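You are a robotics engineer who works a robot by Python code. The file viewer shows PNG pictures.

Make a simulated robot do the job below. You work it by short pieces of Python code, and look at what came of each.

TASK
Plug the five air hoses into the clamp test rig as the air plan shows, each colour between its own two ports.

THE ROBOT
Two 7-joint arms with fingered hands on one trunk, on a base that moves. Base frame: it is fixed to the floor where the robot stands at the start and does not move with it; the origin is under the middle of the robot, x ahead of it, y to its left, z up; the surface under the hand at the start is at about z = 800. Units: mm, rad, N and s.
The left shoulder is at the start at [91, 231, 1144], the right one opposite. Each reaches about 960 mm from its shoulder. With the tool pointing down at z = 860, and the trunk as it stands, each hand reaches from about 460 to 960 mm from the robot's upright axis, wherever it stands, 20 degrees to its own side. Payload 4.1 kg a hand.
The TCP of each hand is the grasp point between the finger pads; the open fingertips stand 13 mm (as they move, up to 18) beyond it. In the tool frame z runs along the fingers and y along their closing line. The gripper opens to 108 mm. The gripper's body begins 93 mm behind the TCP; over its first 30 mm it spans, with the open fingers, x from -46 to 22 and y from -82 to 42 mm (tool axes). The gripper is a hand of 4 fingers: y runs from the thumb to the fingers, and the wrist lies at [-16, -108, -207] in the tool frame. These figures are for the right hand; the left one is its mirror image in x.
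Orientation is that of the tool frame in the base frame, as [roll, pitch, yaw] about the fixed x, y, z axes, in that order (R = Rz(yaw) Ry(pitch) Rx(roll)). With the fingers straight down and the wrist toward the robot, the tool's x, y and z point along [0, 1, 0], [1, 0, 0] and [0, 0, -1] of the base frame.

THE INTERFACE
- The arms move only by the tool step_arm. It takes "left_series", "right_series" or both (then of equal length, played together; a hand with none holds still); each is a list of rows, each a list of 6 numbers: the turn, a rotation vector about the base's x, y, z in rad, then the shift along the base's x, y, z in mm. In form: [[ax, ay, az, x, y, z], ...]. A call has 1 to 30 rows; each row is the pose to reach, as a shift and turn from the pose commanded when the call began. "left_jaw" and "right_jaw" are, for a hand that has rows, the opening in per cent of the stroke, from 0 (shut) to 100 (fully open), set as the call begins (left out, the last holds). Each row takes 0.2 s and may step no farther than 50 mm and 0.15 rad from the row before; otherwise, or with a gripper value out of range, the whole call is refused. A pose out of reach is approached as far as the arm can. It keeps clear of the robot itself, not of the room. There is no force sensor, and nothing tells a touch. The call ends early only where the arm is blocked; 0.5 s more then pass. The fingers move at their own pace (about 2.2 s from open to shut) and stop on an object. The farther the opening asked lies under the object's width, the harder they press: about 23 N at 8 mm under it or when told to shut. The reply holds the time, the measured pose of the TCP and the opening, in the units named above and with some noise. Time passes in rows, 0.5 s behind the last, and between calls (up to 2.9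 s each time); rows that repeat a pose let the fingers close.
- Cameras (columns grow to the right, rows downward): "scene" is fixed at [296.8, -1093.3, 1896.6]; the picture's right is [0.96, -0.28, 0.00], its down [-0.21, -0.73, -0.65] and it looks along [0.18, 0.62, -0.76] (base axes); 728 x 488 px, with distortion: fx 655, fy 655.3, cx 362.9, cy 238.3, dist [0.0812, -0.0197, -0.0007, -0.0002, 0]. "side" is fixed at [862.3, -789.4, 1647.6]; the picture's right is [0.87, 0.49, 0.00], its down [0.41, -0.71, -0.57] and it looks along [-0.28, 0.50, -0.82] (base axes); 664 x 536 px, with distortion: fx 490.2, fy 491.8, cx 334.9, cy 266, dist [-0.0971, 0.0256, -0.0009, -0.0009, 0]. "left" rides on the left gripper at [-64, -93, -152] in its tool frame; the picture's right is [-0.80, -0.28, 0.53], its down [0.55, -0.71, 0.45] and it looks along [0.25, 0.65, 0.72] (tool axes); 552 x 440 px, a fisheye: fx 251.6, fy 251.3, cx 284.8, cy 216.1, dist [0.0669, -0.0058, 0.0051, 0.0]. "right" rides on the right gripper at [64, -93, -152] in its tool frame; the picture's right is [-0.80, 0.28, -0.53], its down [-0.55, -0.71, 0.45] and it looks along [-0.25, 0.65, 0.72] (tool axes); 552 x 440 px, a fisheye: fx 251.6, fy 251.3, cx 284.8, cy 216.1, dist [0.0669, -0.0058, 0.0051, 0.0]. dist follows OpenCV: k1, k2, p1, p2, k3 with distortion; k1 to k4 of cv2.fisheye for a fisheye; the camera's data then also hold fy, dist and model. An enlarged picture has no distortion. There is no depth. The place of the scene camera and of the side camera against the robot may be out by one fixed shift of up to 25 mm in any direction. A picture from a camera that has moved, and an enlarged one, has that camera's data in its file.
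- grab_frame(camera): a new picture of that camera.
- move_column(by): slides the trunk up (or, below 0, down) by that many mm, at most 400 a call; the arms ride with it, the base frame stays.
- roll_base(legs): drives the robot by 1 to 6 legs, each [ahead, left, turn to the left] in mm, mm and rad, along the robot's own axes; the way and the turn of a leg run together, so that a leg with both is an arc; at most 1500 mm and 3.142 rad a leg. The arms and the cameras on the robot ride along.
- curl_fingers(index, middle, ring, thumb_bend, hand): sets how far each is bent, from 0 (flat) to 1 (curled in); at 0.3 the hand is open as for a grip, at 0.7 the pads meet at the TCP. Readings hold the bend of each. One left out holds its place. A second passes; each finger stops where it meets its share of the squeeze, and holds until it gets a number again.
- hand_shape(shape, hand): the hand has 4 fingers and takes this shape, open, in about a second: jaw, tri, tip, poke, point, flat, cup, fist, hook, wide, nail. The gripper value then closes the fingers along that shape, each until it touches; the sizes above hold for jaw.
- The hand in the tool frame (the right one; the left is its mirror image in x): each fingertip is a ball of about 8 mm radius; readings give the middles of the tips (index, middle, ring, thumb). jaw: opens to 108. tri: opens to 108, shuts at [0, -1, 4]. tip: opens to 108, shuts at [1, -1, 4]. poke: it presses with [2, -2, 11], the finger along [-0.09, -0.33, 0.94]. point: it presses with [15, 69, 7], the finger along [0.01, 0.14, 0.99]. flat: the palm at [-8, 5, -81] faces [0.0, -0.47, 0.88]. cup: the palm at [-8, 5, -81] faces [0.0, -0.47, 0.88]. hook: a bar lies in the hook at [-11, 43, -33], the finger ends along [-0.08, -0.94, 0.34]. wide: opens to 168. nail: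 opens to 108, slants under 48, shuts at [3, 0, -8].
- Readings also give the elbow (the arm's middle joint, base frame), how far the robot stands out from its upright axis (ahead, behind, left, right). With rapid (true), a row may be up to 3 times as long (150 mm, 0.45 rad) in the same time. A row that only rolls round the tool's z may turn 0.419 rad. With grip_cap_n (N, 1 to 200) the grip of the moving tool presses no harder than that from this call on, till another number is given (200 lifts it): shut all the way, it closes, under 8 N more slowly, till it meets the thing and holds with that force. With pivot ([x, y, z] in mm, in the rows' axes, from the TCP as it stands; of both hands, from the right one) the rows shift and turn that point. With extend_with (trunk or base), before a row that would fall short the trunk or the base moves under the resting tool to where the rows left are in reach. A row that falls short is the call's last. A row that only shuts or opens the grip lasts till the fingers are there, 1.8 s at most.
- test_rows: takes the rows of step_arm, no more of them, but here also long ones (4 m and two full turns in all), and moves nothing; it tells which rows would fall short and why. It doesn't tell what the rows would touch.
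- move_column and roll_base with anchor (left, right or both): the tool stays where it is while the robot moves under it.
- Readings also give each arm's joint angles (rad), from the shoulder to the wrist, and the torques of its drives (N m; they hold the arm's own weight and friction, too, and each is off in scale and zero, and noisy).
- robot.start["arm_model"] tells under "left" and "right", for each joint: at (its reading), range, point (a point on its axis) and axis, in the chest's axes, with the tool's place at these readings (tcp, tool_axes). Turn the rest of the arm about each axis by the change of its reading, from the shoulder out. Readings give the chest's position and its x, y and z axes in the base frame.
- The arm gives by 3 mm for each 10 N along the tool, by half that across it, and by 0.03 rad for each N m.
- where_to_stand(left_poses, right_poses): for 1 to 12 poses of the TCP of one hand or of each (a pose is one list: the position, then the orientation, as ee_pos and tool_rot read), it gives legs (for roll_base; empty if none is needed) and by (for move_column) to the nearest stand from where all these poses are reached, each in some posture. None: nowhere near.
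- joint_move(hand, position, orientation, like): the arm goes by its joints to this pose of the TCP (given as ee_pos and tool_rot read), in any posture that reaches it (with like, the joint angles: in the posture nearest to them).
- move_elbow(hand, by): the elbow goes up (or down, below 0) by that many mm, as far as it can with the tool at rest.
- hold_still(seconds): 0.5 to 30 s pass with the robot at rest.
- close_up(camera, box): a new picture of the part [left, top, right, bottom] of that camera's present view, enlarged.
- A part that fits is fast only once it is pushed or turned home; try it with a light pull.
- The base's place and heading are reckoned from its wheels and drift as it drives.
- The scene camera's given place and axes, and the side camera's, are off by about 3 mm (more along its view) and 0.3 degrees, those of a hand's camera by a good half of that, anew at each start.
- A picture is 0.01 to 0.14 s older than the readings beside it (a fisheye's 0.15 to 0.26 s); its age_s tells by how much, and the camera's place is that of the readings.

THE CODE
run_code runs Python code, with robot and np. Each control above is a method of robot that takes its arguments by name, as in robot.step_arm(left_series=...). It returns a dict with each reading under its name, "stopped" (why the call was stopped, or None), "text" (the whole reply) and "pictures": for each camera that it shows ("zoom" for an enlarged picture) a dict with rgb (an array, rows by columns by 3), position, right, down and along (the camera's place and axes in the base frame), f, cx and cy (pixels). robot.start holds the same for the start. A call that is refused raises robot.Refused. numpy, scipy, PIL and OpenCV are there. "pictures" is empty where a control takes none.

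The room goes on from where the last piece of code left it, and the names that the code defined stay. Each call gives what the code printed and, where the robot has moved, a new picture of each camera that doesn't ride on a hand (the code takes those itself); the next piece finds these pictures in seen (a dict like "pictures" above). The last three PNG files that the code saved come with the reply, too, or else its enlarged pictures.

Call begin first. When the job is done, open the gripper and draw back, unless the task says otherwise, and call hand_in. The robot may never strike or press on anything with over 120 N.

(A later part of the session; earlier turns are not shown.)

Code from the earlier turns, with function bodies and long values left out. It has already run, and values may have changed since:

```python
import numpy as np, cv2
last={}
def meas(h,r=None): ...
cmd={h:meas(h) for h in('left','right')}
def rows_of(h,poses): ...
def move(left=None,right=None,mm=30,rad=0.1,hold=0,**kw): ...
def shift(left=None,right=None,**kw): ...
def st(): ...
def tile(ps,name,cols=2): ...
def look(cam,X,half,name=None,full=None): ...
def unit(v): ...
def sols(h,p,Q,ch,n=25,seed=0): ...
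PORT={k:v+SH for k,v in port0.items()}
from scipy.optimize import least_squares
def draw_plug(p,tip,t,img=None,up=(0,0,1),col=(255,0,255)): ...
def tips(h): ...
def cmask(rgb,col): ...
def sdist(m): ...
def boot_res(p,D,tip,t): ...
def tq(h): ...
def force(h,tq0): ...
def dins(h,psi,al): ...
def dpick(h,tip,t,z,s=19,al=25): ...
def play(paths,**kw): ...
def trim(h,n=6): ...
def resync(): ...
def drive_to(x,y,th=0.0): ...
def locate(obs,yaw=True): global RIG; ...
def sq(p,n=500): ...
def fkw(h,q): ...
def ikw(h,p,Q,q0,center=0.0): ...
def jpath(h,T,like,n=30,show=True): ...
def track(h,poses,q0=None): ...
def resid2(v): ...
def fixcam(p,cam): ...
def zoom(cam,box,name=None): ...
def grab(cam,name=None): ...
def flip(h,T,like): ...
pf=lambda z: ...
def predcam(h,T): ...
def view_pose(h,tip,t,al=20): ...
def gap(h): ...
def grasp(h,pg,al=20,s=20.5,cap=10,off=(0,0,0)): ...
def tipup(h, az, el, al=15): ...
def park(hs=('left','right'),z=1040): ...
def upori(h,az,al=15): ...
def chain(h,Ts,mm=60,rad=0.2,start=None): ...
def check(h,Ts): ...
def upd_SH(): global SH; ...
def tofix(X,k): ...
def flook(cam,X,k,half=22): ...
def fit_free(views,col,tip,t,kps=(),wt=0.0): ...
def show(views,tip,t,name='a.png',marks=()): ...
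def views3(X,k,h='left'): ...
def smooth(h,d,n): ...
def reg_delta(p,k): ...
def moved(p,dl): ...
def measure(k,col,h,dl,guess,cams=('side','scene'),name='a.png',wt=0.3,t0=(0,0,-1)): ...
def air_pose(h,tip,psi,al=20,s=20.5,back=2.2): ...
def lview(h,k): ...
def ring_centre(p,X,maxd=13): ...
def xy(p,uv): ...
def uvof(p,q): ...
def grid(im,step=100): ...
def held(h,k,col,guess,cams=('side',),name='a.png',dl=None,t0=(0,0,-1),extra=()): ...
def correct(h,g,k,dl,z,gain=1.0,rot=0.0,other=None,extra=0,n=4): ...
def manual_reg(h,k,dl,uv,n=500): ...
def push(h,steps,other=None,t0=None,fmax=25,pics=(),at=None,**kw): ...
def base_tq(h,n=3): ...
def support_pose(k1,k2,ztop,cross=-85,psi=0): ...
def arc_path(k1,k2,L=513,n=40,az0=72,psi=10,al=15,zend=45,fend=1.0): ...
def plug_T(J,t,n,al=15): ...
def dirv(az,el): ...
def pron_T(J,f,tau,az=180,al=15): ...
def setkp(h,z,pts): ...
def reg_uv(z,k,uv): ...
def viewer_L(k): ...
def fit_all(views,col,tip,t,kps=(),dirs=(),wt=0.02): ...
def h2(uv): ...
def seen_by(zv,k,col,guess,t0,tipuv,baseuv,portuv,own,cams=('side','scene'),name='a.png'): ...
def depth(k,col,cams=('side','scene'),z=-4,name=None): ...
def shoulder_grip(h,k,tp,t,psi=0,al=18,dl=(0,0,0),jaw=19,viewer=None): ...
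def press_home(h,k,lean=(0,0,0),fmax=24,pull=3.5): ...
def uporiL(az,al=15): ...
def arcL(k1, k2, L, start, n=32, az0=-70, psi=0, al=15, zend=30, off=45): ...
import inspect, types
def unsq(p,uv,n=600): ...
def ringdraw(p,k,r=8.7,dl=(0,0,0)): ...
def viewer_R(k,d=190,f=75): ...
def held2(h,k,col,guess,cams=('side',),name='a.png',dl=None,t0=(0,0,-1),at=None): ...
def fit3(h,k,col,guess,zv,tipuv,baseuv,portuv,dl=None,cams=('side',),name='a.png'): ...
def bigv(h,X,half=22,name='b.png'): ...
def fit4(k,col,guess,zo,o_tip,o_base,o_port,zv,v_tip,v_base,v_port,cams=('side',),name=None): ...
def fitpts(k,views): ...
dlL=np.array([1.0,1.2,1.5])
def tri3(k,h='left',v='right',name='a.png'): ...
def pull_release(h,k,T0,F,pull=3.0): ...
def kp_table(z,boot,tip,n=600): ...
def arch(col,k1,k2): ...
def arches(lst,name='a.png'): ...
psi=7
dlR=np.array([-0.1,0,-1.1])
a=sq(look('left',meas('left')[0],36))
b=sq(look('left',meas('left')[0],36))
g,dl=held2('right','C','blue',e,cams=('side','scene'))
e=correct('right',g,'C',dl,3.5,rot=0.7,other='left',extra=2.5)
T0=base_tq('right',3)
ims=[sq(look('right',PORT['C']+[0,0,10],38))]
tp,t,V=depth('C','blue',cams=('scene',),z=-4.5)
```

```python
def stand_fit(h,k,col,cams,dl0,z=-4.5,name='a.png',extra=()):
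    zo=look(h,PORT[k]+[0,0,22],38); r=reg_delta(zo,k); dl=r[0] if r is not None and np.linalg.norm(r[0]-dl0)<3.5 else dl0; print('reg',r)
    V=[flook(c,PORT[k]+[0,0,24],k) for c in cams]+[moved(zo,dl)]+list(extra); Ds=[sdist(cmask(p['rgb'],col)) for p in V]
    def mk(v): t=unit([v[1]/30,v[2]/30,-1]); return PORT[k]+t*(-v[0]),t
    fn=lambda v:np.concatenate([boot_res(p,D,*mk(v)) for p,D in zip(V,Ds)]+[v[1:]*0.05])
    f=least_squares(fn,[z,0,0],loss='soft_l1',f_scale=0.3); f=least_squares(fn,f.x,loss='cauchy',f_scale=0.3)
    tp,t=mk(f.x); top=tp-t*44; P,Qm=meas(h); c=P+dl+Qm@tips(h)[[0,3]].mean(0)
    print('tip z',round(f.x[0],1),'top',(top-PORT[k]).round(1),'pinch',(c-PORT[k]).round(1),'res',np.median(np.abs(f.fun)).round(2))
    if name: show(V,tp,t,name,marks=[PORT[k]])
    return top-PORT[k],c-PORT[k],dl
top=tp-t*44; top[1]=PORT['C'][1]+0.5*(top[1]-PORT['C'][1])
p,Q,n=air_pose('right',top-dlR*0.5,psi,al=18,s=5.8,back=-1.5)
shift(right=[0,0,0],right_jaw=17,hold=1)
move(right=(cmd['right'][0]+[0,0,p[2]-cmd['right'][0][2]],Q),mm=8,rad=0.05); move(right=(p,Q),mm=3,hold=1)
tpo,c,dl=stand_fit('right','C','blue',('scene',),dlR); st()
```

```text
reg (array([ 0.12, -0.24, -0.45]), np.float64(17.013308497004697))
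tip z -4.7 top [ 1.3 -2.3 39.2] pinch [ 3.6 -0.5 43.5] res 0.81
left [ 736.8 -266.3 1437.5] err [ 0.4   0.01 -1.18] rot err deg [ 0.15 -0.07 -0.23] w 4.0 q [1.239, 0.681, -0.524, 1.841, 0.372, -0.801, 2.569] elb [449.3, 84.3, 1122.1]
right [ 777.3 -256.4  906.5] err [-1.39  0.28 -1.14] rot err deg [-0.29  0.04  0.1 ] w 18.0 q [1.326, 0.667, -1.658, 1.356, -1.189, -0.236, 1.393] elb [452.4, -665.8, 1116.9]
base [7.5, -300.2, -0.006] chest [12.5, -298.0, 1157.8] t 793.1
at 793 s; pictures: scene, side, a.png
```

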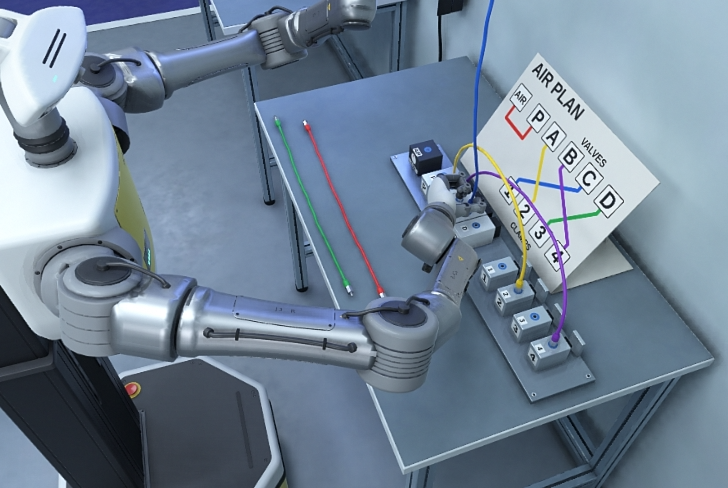

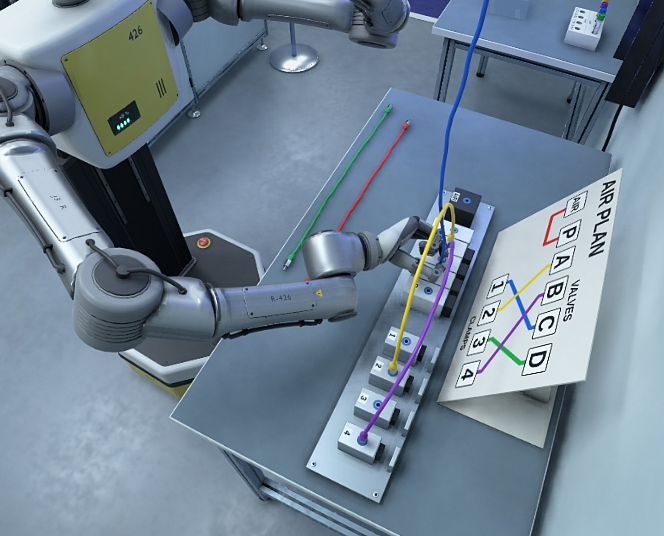

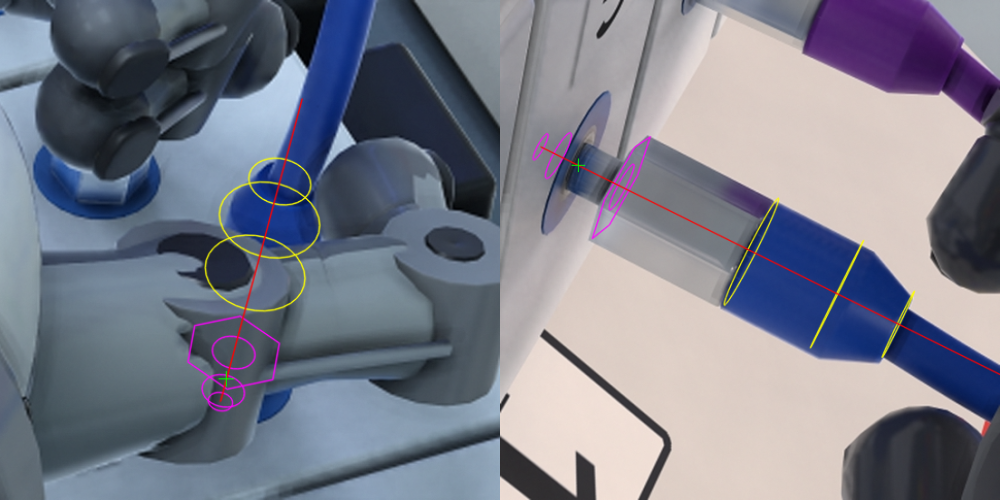

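```python
def close_hose(h,lean):
    T0=base_tq(h,4)
    shift(**{h:[0,0,0],h+'_jaw':0},grip_cap_n=8,hold=4); shift(**{h:[0,0,0],h+'_jaw':0},grip_cap_n=200,hold=2)
    shift(**{h:list(lean)},mm=2,hold=1); print('closed',gap(h),force(h,T0).round(1)); return T0
def press(h,k,T0,fmax=20,n=9):
    ims=[sq(look(h,PORT[k]+[0,0,20],38),400)]; g0=gap(h)
    for i in range(n):
        shift(**{h:[0,0,-2.2]}); F=force(h,T0); print(i,F.round(1),round(gap(h),1))
        if i in(2,4): ims.append(sq(look(h,PORT[k]+[0,0,20],38),400))
        if F[2]>fmax: break
    ims.append(sq(look(h,PORT[k]+[0,0,20],38),400)); return ims,F
shift(right=[1.2,-1.0,1.3],hold=1)
T0=close_hose('right',(-2.3,1.5,0))
ims,F=press('right','C',T0); tile(ims,'a.png',4); print(gap('left'))
```

```text
closed 17.6 [ 0.3 -0.9  3.6]
0 [-1.6 -2.3  7.5] 17.6
1 [2.4 0.9 5.4] 17.6
2 [-0.  -1.7 10.5] 17.6
3 [ 1.3 -0.4 11.9] 17.6
4 [-0.2 -1.1 14.6] 17.6
5 [-0.4 -1.9 14. ] 17.6
6 [ 1.5  0.3 15. ] 17.6
7 [-0.  -0.2 18.2] 17.6
8 [ 0.5 -1.3 20.8] 17.6
20.7
at 808 s; pictures: scene, side, a.png
```

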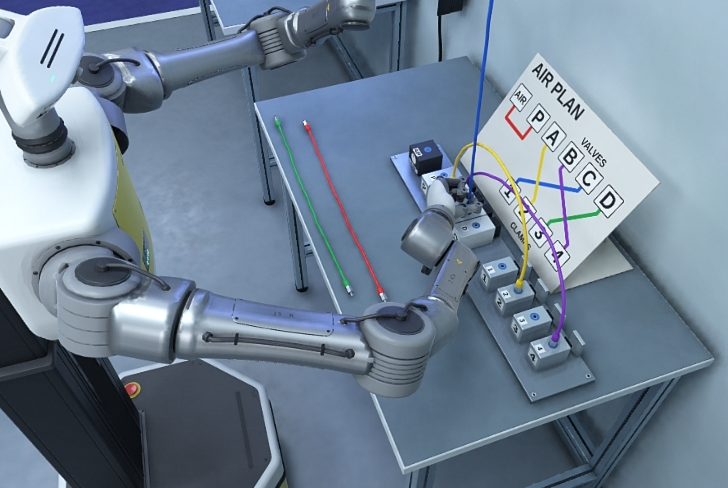

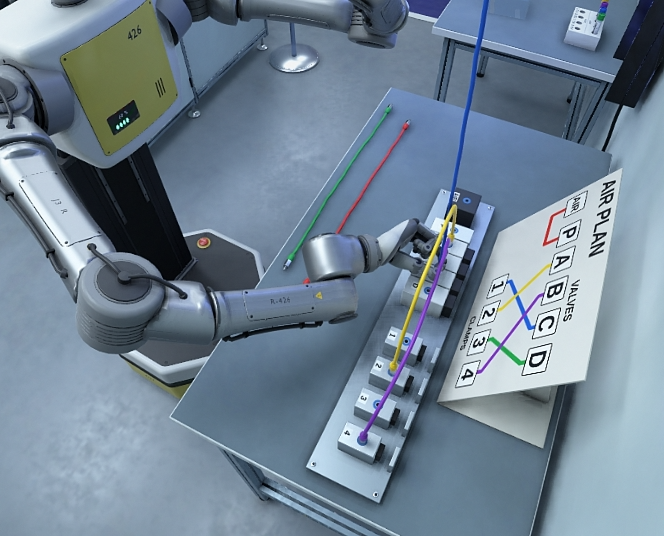

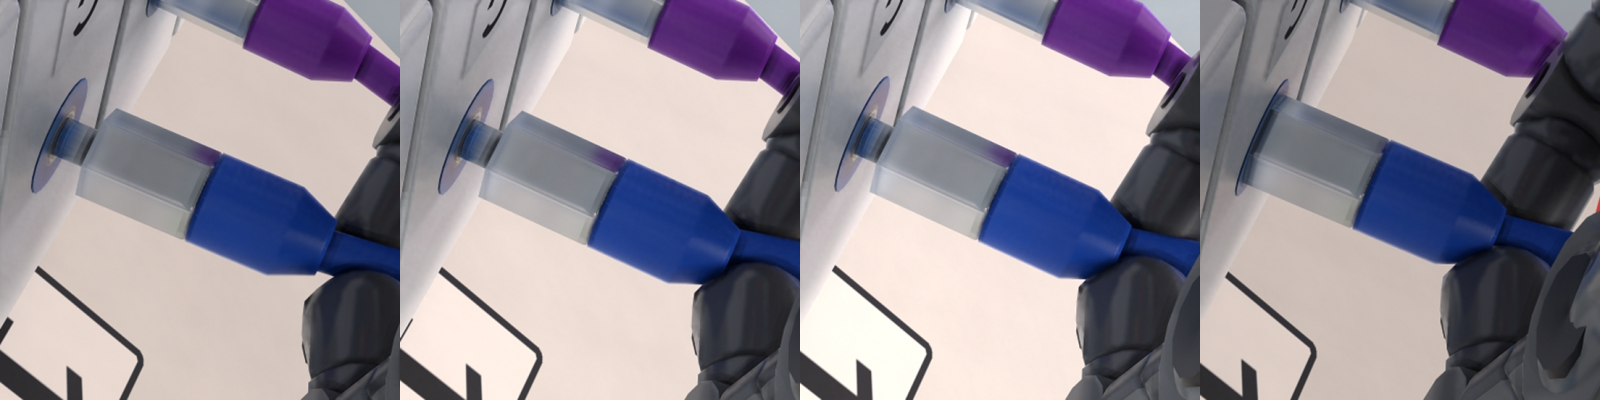

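```python
shift(left=[0,0,-4]); a=sq(look('left',meas('left')[0],36),400); print(gap('left'),tips('left')[[0,3]])
F=force('right',T0); print(F)
ims=pull_release('right','C',T0,F)
tile([a]+ims,'a.png',3)
```

```text
20.7 [[ -3.   10.   -6.8]
 [ -2.4 -10.7  -9.7]]
[-0.87 -1.41 19.98]
pull [7.3, 6.5, 5.5, 5.1, 3.6, 3.5, 1.7, -0.7, -0.1, -1.6]
again [ 4.   1.4 12.1]
at 822 s; pictures: scene, side, a.png
```

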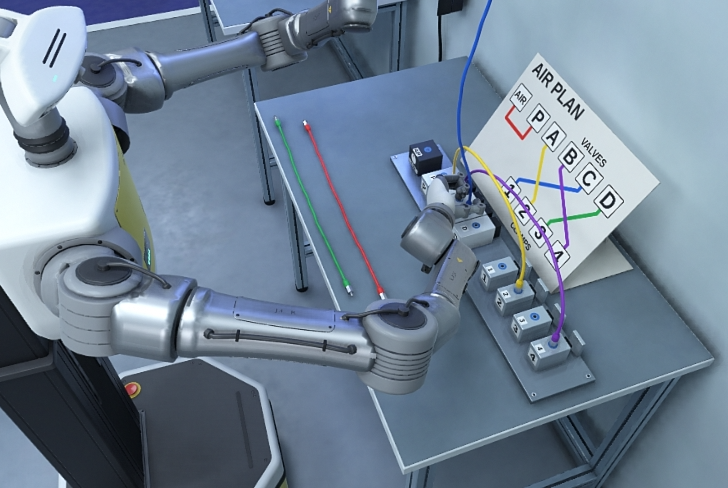

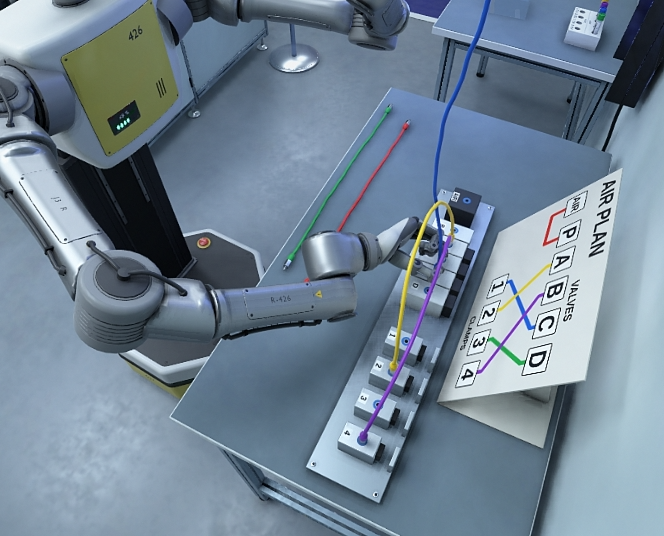

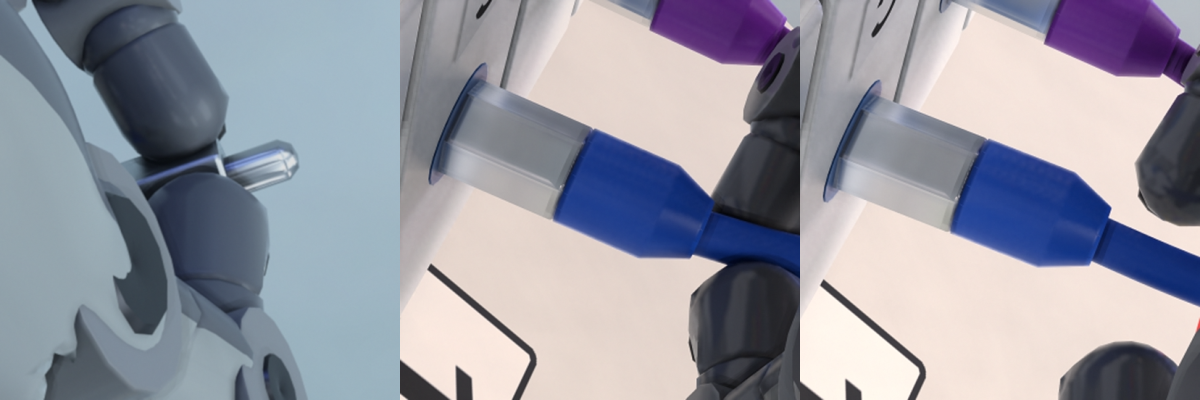

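```python
nC=n.copy()
shift(right=-nC*55,mm=8); shift(right=[0,0,-20],mm=8,hold=1)
z=look('right',PORT['C']+[0,0,5],22); tile([sq(z,600)],'a.png',1)
shift(right=-nC*30+np.array([0,0,45]),mm=15)
zL=bigv('left',meas('left')[0],32); st()
for az in(50,70):
    T=(cmd['left'][0]+[-10,-60,-40],upori('right',az))
    print(az,[ (np.round(s[0] if isinstance(s,tuple) else s,2)) for s in sols('right',T[0],T[1],np.array(last['chest position']) if 'chest position' in last else None)][:4] if False else '')
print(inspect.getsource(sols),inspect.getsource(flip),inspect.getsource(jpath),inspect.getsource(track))
```

```text
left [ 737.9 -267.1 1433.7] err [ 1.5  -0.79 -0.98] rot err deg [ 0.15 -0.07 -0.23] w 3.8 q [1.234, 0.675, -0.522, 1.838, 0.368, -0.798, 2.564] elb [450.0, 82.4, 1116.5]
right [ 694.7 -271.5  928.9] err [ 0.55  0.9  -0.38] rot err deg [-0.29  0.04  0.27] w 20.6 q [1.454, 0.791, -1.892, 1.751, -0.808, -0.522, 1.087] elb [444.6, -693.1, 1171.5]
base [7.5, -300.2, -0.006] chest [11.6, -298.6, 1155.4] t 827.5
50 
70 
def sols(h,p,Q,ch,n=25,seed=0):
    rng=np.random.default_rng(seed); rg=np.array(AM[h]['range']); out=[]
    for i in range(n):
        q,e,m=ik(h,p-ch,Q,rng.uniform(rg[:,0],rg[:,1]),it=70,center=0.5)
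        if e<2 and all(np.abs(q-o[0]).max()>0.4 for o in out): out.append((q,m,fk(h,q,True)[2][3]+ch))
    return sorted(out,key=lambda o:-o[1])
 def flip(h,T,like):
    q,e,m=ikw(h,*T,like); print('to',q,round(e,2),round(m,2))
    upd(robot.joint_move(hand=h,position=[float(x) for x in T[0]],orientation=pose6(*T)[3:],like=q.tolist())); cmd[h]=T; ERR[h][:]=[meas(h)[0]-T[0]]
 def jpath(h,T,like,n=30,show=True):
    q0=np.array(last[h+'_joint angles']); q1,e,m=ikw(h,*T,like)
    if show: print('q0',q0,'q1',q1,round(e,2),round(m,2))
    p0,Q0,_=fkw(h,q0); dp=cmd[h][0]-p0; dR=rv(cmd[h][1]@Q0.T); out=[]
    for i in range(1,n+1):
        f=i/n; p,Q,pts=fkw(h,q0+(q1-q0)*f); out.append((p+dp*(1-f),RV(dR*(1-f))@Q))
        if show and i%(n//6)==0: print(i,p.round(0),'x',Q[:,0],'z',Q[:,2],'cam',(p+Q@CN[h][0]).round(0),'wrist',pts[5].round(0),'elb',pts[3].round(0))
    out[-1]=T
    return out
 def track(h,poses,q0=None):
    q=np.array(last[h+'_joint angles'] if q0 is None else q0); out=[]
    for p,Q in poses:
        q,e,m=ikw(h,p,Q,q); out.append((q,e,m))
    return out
at 828 s; pictures: scene, side, a.png, b.png
```

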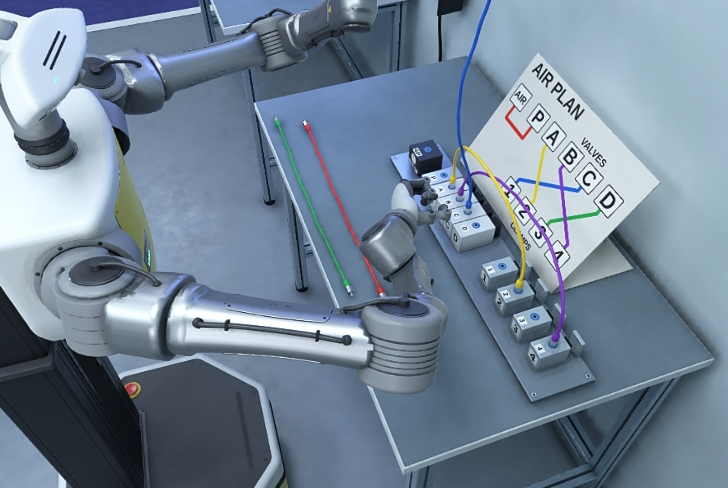

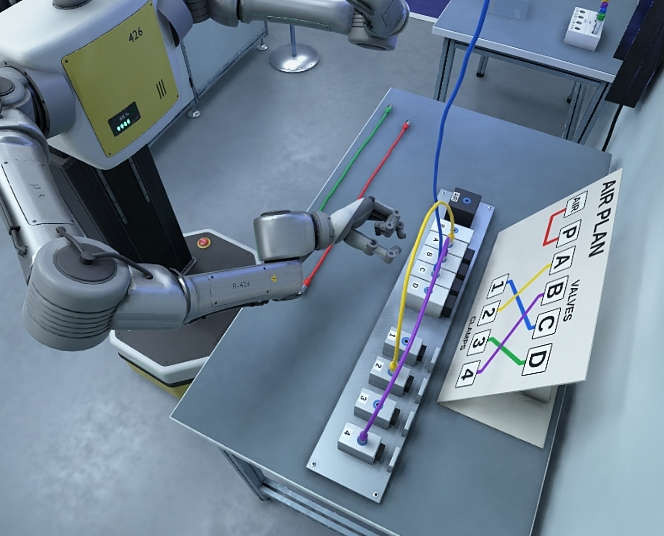

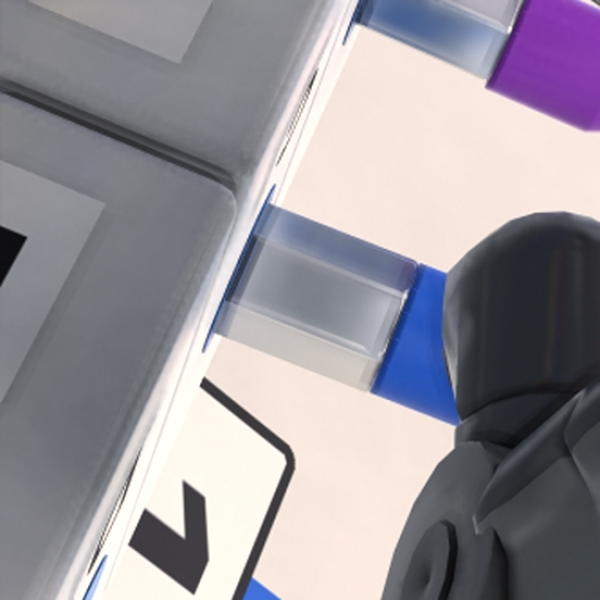

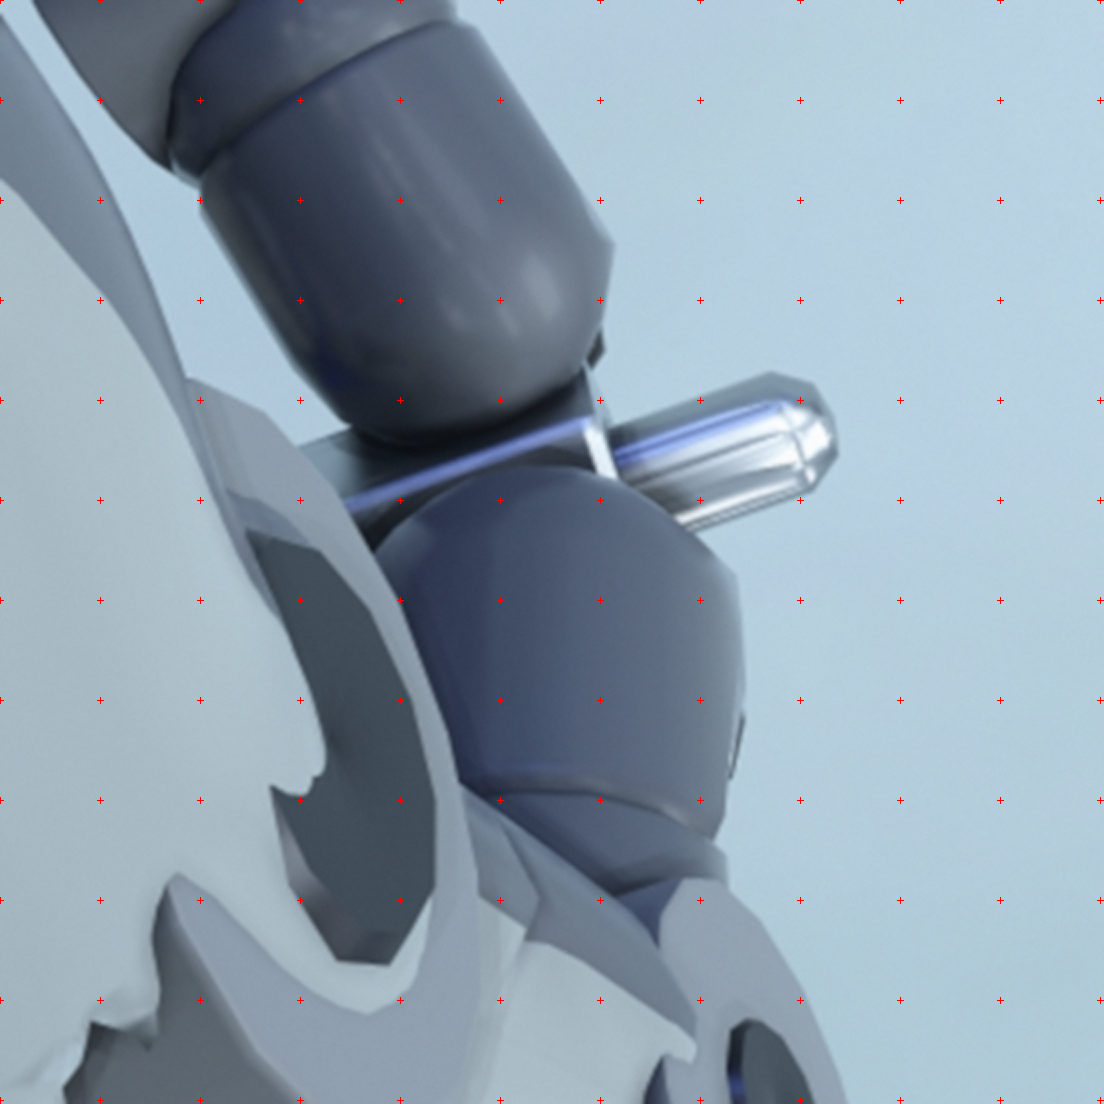

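```python
Tv=viewer_R('1',d=200,f=85)
move(right=(np.array([650,-400,960.]),dins('right',5,18)),mm=30); move(right=Tv,mm=35,rad=0.1)
AP=arcL('C','1',510,None,off=62,al=17); print(AP[0][0],cmd['left'][0],AP[-1][0])
print(robot.test_rows(left_series=rows_of('left',AP[::2]+[AP[-1]]))['text'][:200])
move(left=AP[0],mm=8,rad=0.05,grip_cap_n=13); print(gap('left'))
play({'left':chain('left',AP[1:8],mm=25,rad=0.1)}); a=sq(look('left',meas('left')[0],40)); print(gap('left'))
if gap('left')>18.5:
    play({'left':chain('left',AP[8:16],mm=25,rad=0.1)}); print(gap('left'))
st(); tile([a,sq(look('left',meas('left')[0],40))],'a.png',2)
```

```text
[ 707.91 -289.98 1427.33] [ 736.4  -266.31 1434.68] [ 718.04 -416.84  904.42]
every row is in reach
left fingertips at the last pose, as now bent (base frame): [[710.0, -428.0, 903.0], [662.0, -417.0, 930.0], [660.0, -416.0, 949.0], [708.0, -407.0, 904.0]]
21.0
19.5
19.9
left [ 725.1 -537.2 1200.2] err [ 0.58 -0.7  -0.81] rot err deg [ 0.19  0.2  -0.02] w 2.5 q [1.747, 0.262, -1.489, 1.531, 0.106, -1.421, 1.972] elb [474.8, -132.8, 1234.5]
right [ 701.3 -616.8  936.5] err [-1.03  0.82  1.3 ] rot err deg [-0.2   0.32  0.07] w 20.6 q [1.468, 1.375, -1.974, 1.6, -2.203, -0.576, 2.416] elb [298.6, -854.2, 1242.1]
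base [7.5, -300.2, -0.006] chest [11.9, -300.4, 1158.0] t 840.6
at 841 s; pictures: scene, side, a.png
```

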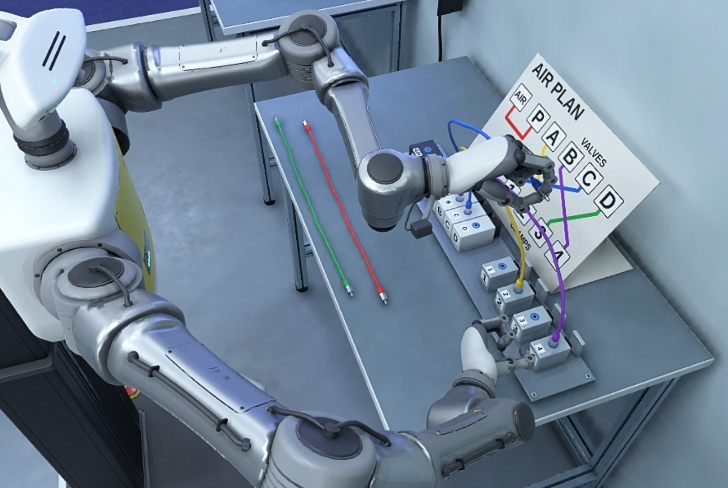

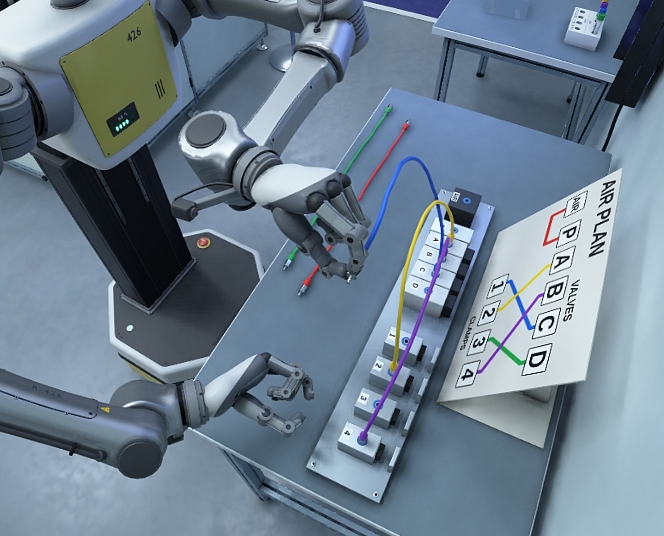

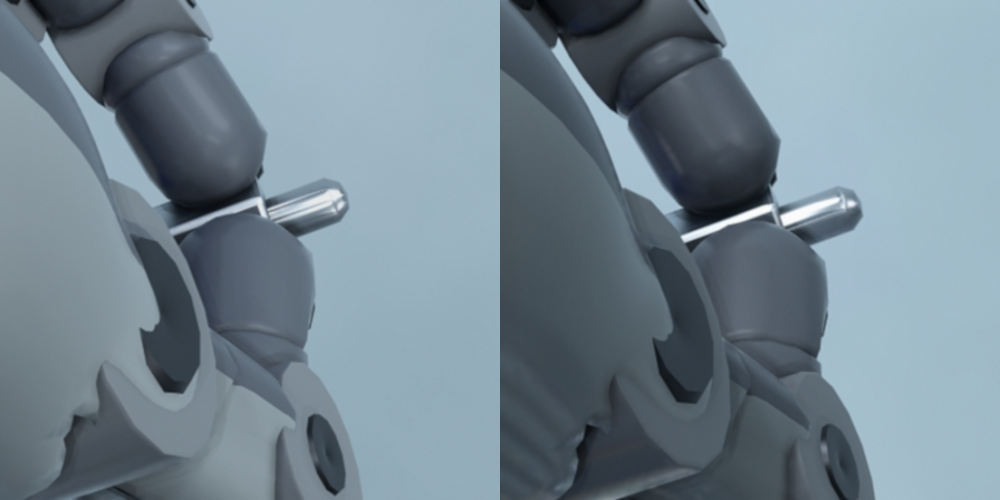

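```python
play({'left':chain('left',AP[16:],mm=25,rad=0.1)}); st(); print(gap('left'))
P=meas('left')[0]
zL=bigv('left',P+[0,0,-8],32); zv=look('right',P+[0,0,-8],22)
tile([sq(flook('side',P,'1',28)),sq(flook('scene',P,'1',28)),sq(zv)],'a.png',3)
```

```text
left [ 719.4 -417.6  903.6] err [ 1.36 -0.76 -0.82] rot err deg [-0.04  0.18  0.02] w 4.3 q [1.67, 0.379, -2.194, 1.614, -0.344, -0.953, 1.166] elb [482.8, -69.0, 1207.4]
right [ 701.2 -616.3  936.1] err [-1.13  1.32  0.9 ] rot err deg [-0.26  0.31  0.19] w 20.6 q [1.461, 1.367, -1.983, 1.592, -2.189, -0.588, 2.4] elb [303.7, -848.5, 1242.4]
base [7.5, -300.2, -0.006] chest [12.6, -300.1, 1163.2] t 848.8
19.700000000000003
at 849 s; pictures: scene, side, b.png, a.png
```

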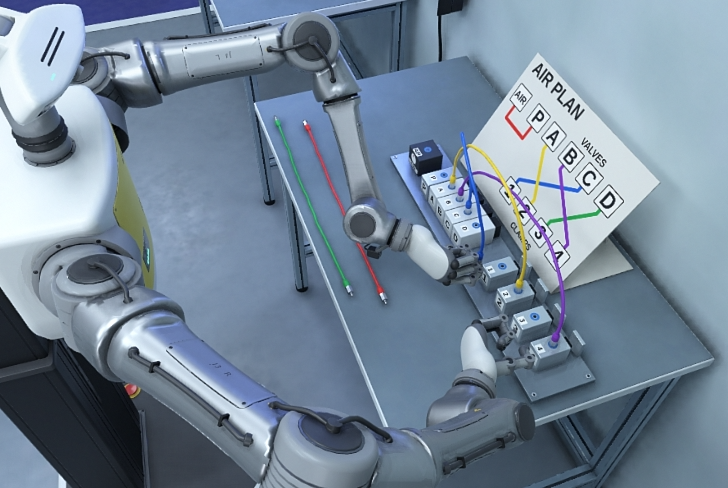

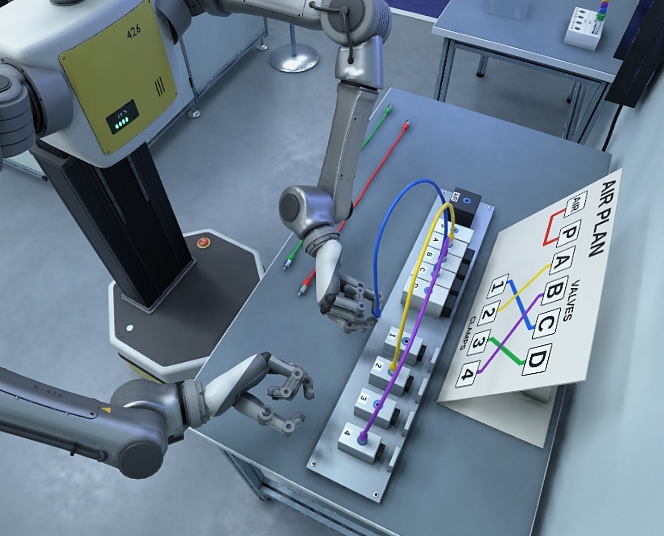

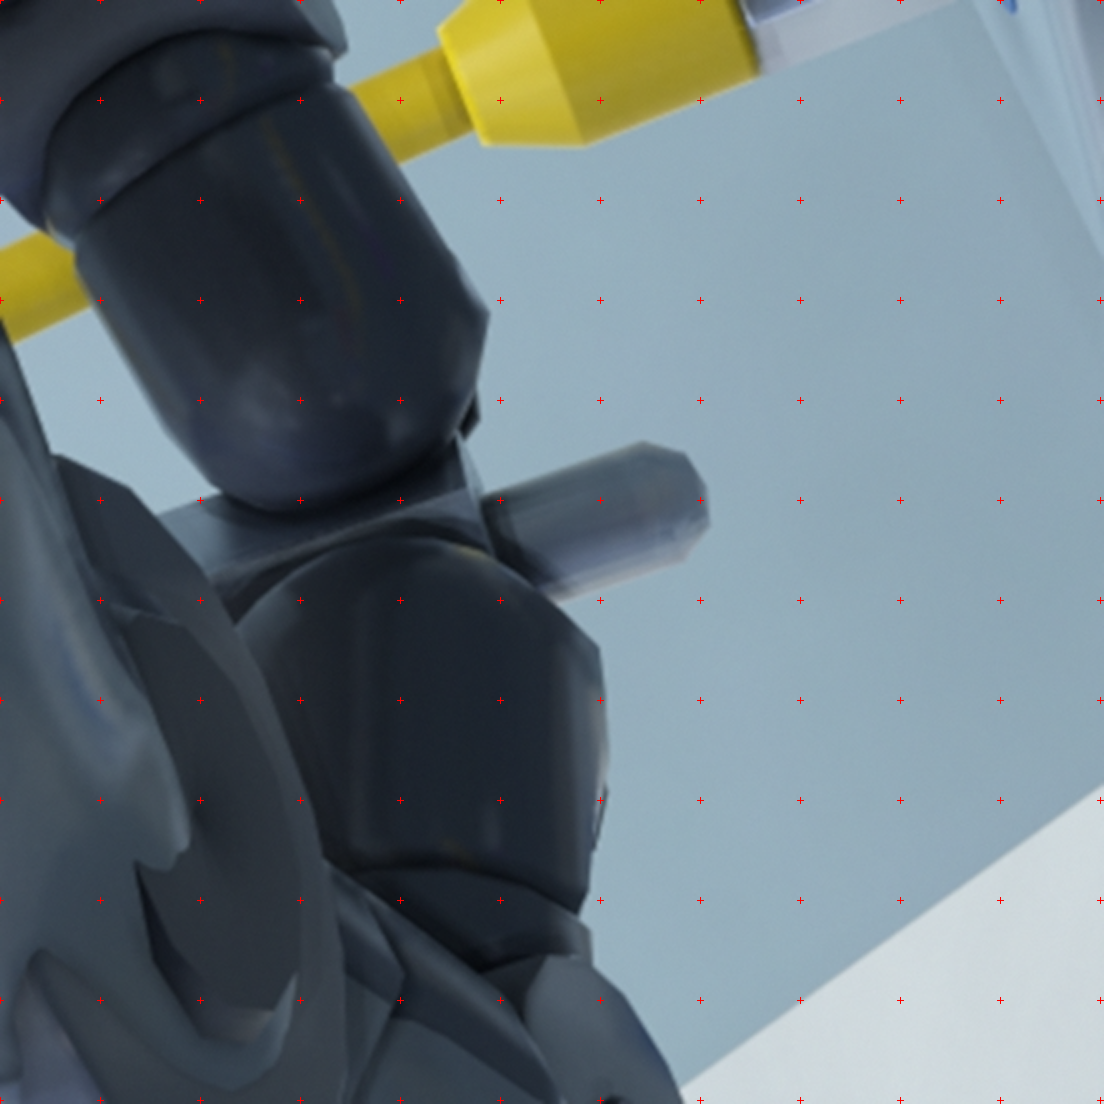

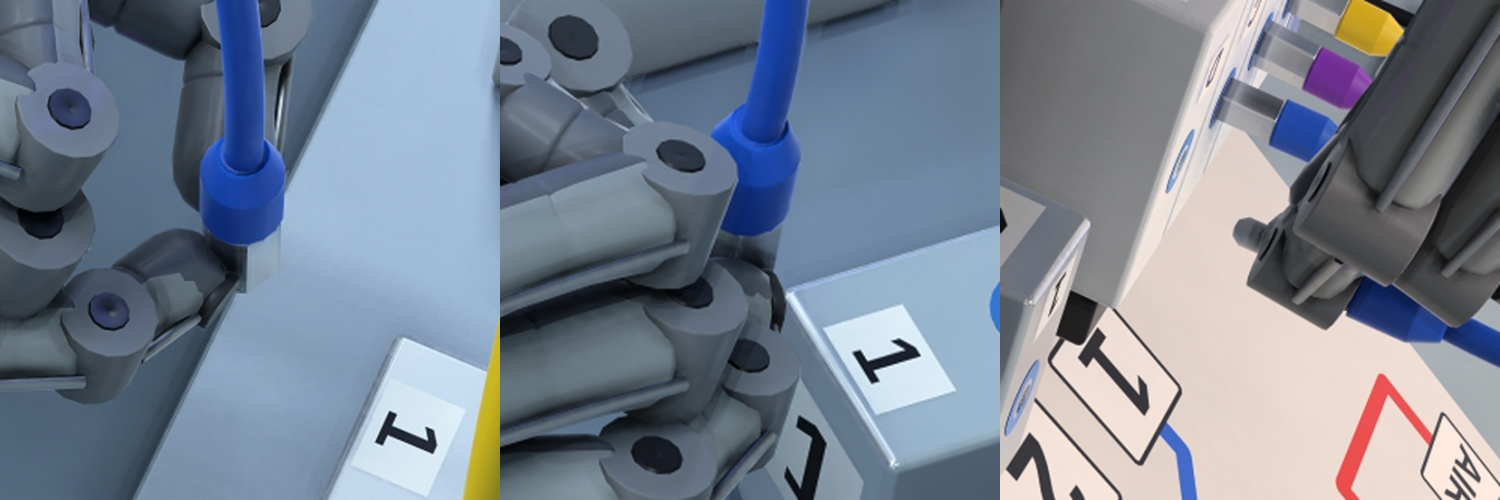

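```python
setkp('left',zL,[((700,490),0.3),((503,554),10),((180,659),26)])
g,dl=held2('left','1','blue',P+[-3,0,-15],cams=('side',),dl=dlL,at=P+[0,0,-8],name=None)
e=correct('left',g,'1',dl,15,rot=0.8,n=10); print(gap('left'))
shift(right=[8,0,-8],hold=1)
zo=bigv('left',PORT['1']+[0,0,10],32,'c.png'); zv=bigv('right',PORT['1']+[0,0,12],22)
g,dl=held2('left','1','blue',e,cams=('side',))
```

```text
offset [-57.93  -1.78  25.88] tilt [0.16 5.41] res 0.21
19.700000000000003
reg [0.15 0.07 2.94] 17.4 offset [-1.31 -0.35 15.59] tilt [-1.04  0.1 ] res 0.27
at 853 s; pictures: scene, side, c.png, b.png, a.png
```

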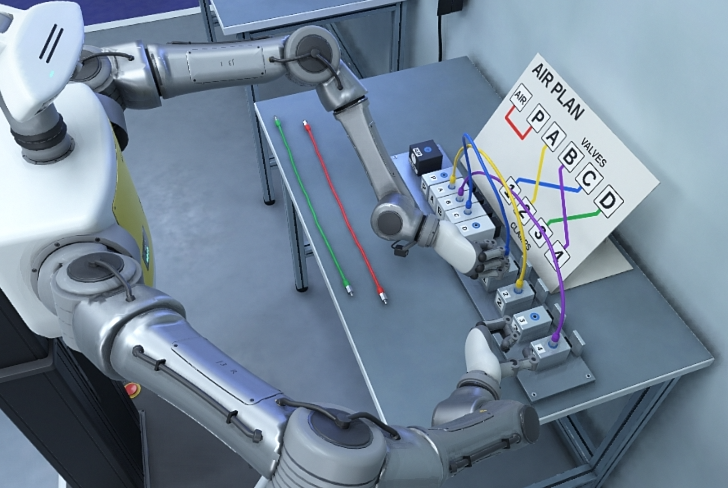

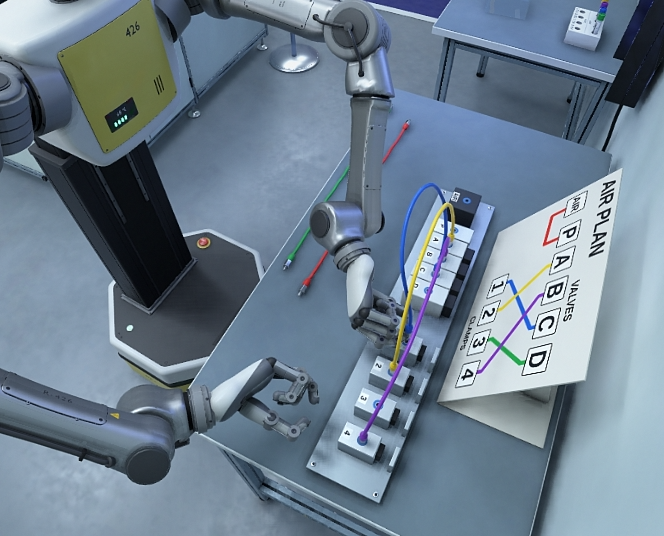

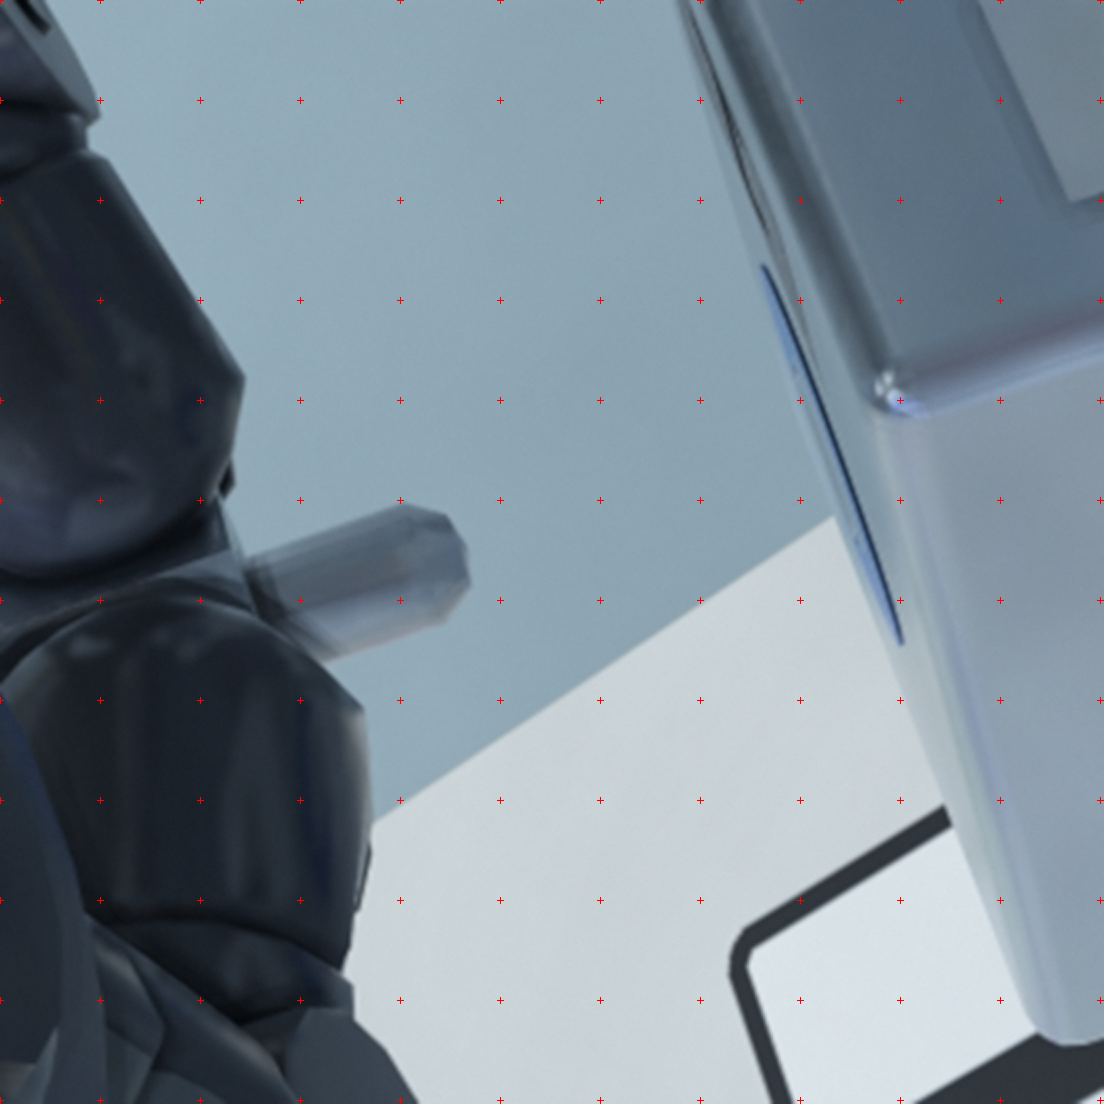

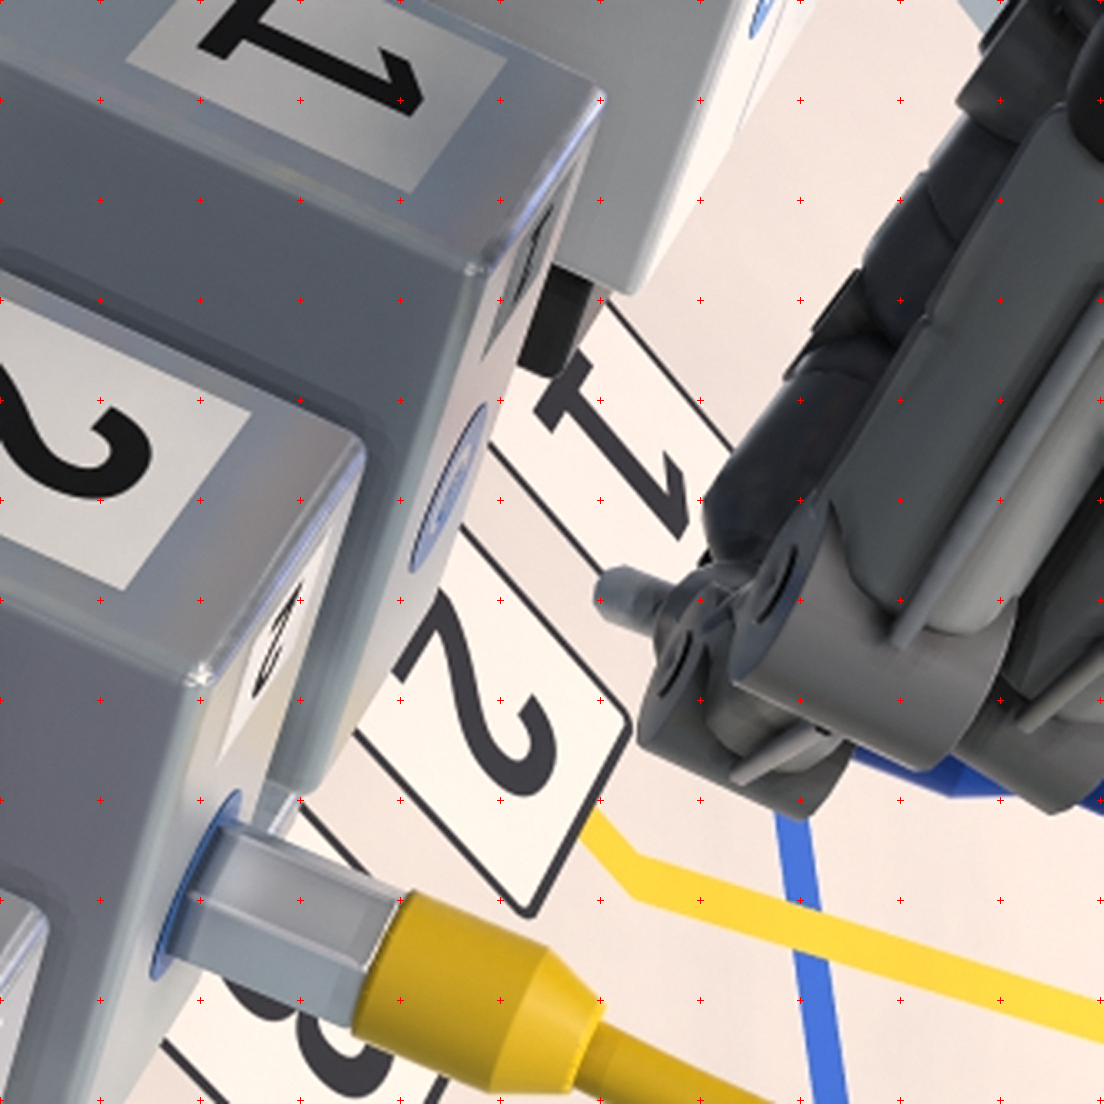

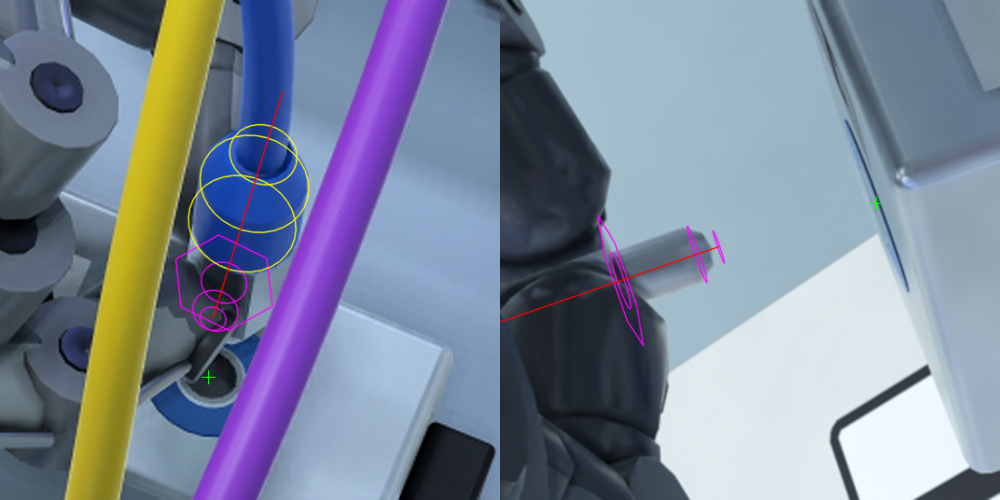

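```python
def fit5(k,col,guess,views,cams=('side',),name=None):
    kps=[];ds=[];A=[]
    for z,port,pts in views:
        d=reg_uv(z,k,port); a=moved(z,d); ds.append(d); A.append(a); kps+=[(a,h2(uv),s) for uv,s in pts]
    V=[flook(c,np.array(guess)+[0,0,20],k) for c in cams]
    g=fit_all(V,col,np.array(guess,float),(0,0,-1),kps=kps,dirs=[(A[0],h2(views[0][2][0][0]),h2(views[0][2][-1][0]))])
    print('reg',ds,'offset',g[0]-PORT[k],'tilt',np.degrees(g[1][:2]),'res',round(g[2],2))
    if name: show(V+A,*g[:2],name=name,marks=[PORT[k]])
    return g,ds[0]
g,dl=fit5('1','blue',g[0],[(zo,(833,454),[((461,550),0.3),((264,614),10)]),(zv,(448,487),[((598,592),0.3),((652,613),6)])],name='a.png')
e=correct('left',g,'1',dl,5,rot=0.9,n=5)
zo=bigv('left',PORT['1']+[0,0,10],32,'c.png'); zv=bigv('right',PORT['1']+[0,0,12],22)
```

```text
reg [array([ 0.05, -0.15,  2.97]), array([ 1.28, -0.8 ,  0.23])] offset [ 2.17 -2.36 16.08] tilt [ 4.86 -2.91] res 0.35
at 854 s; pictures: scene, side, a.png, c.png, b.png
```

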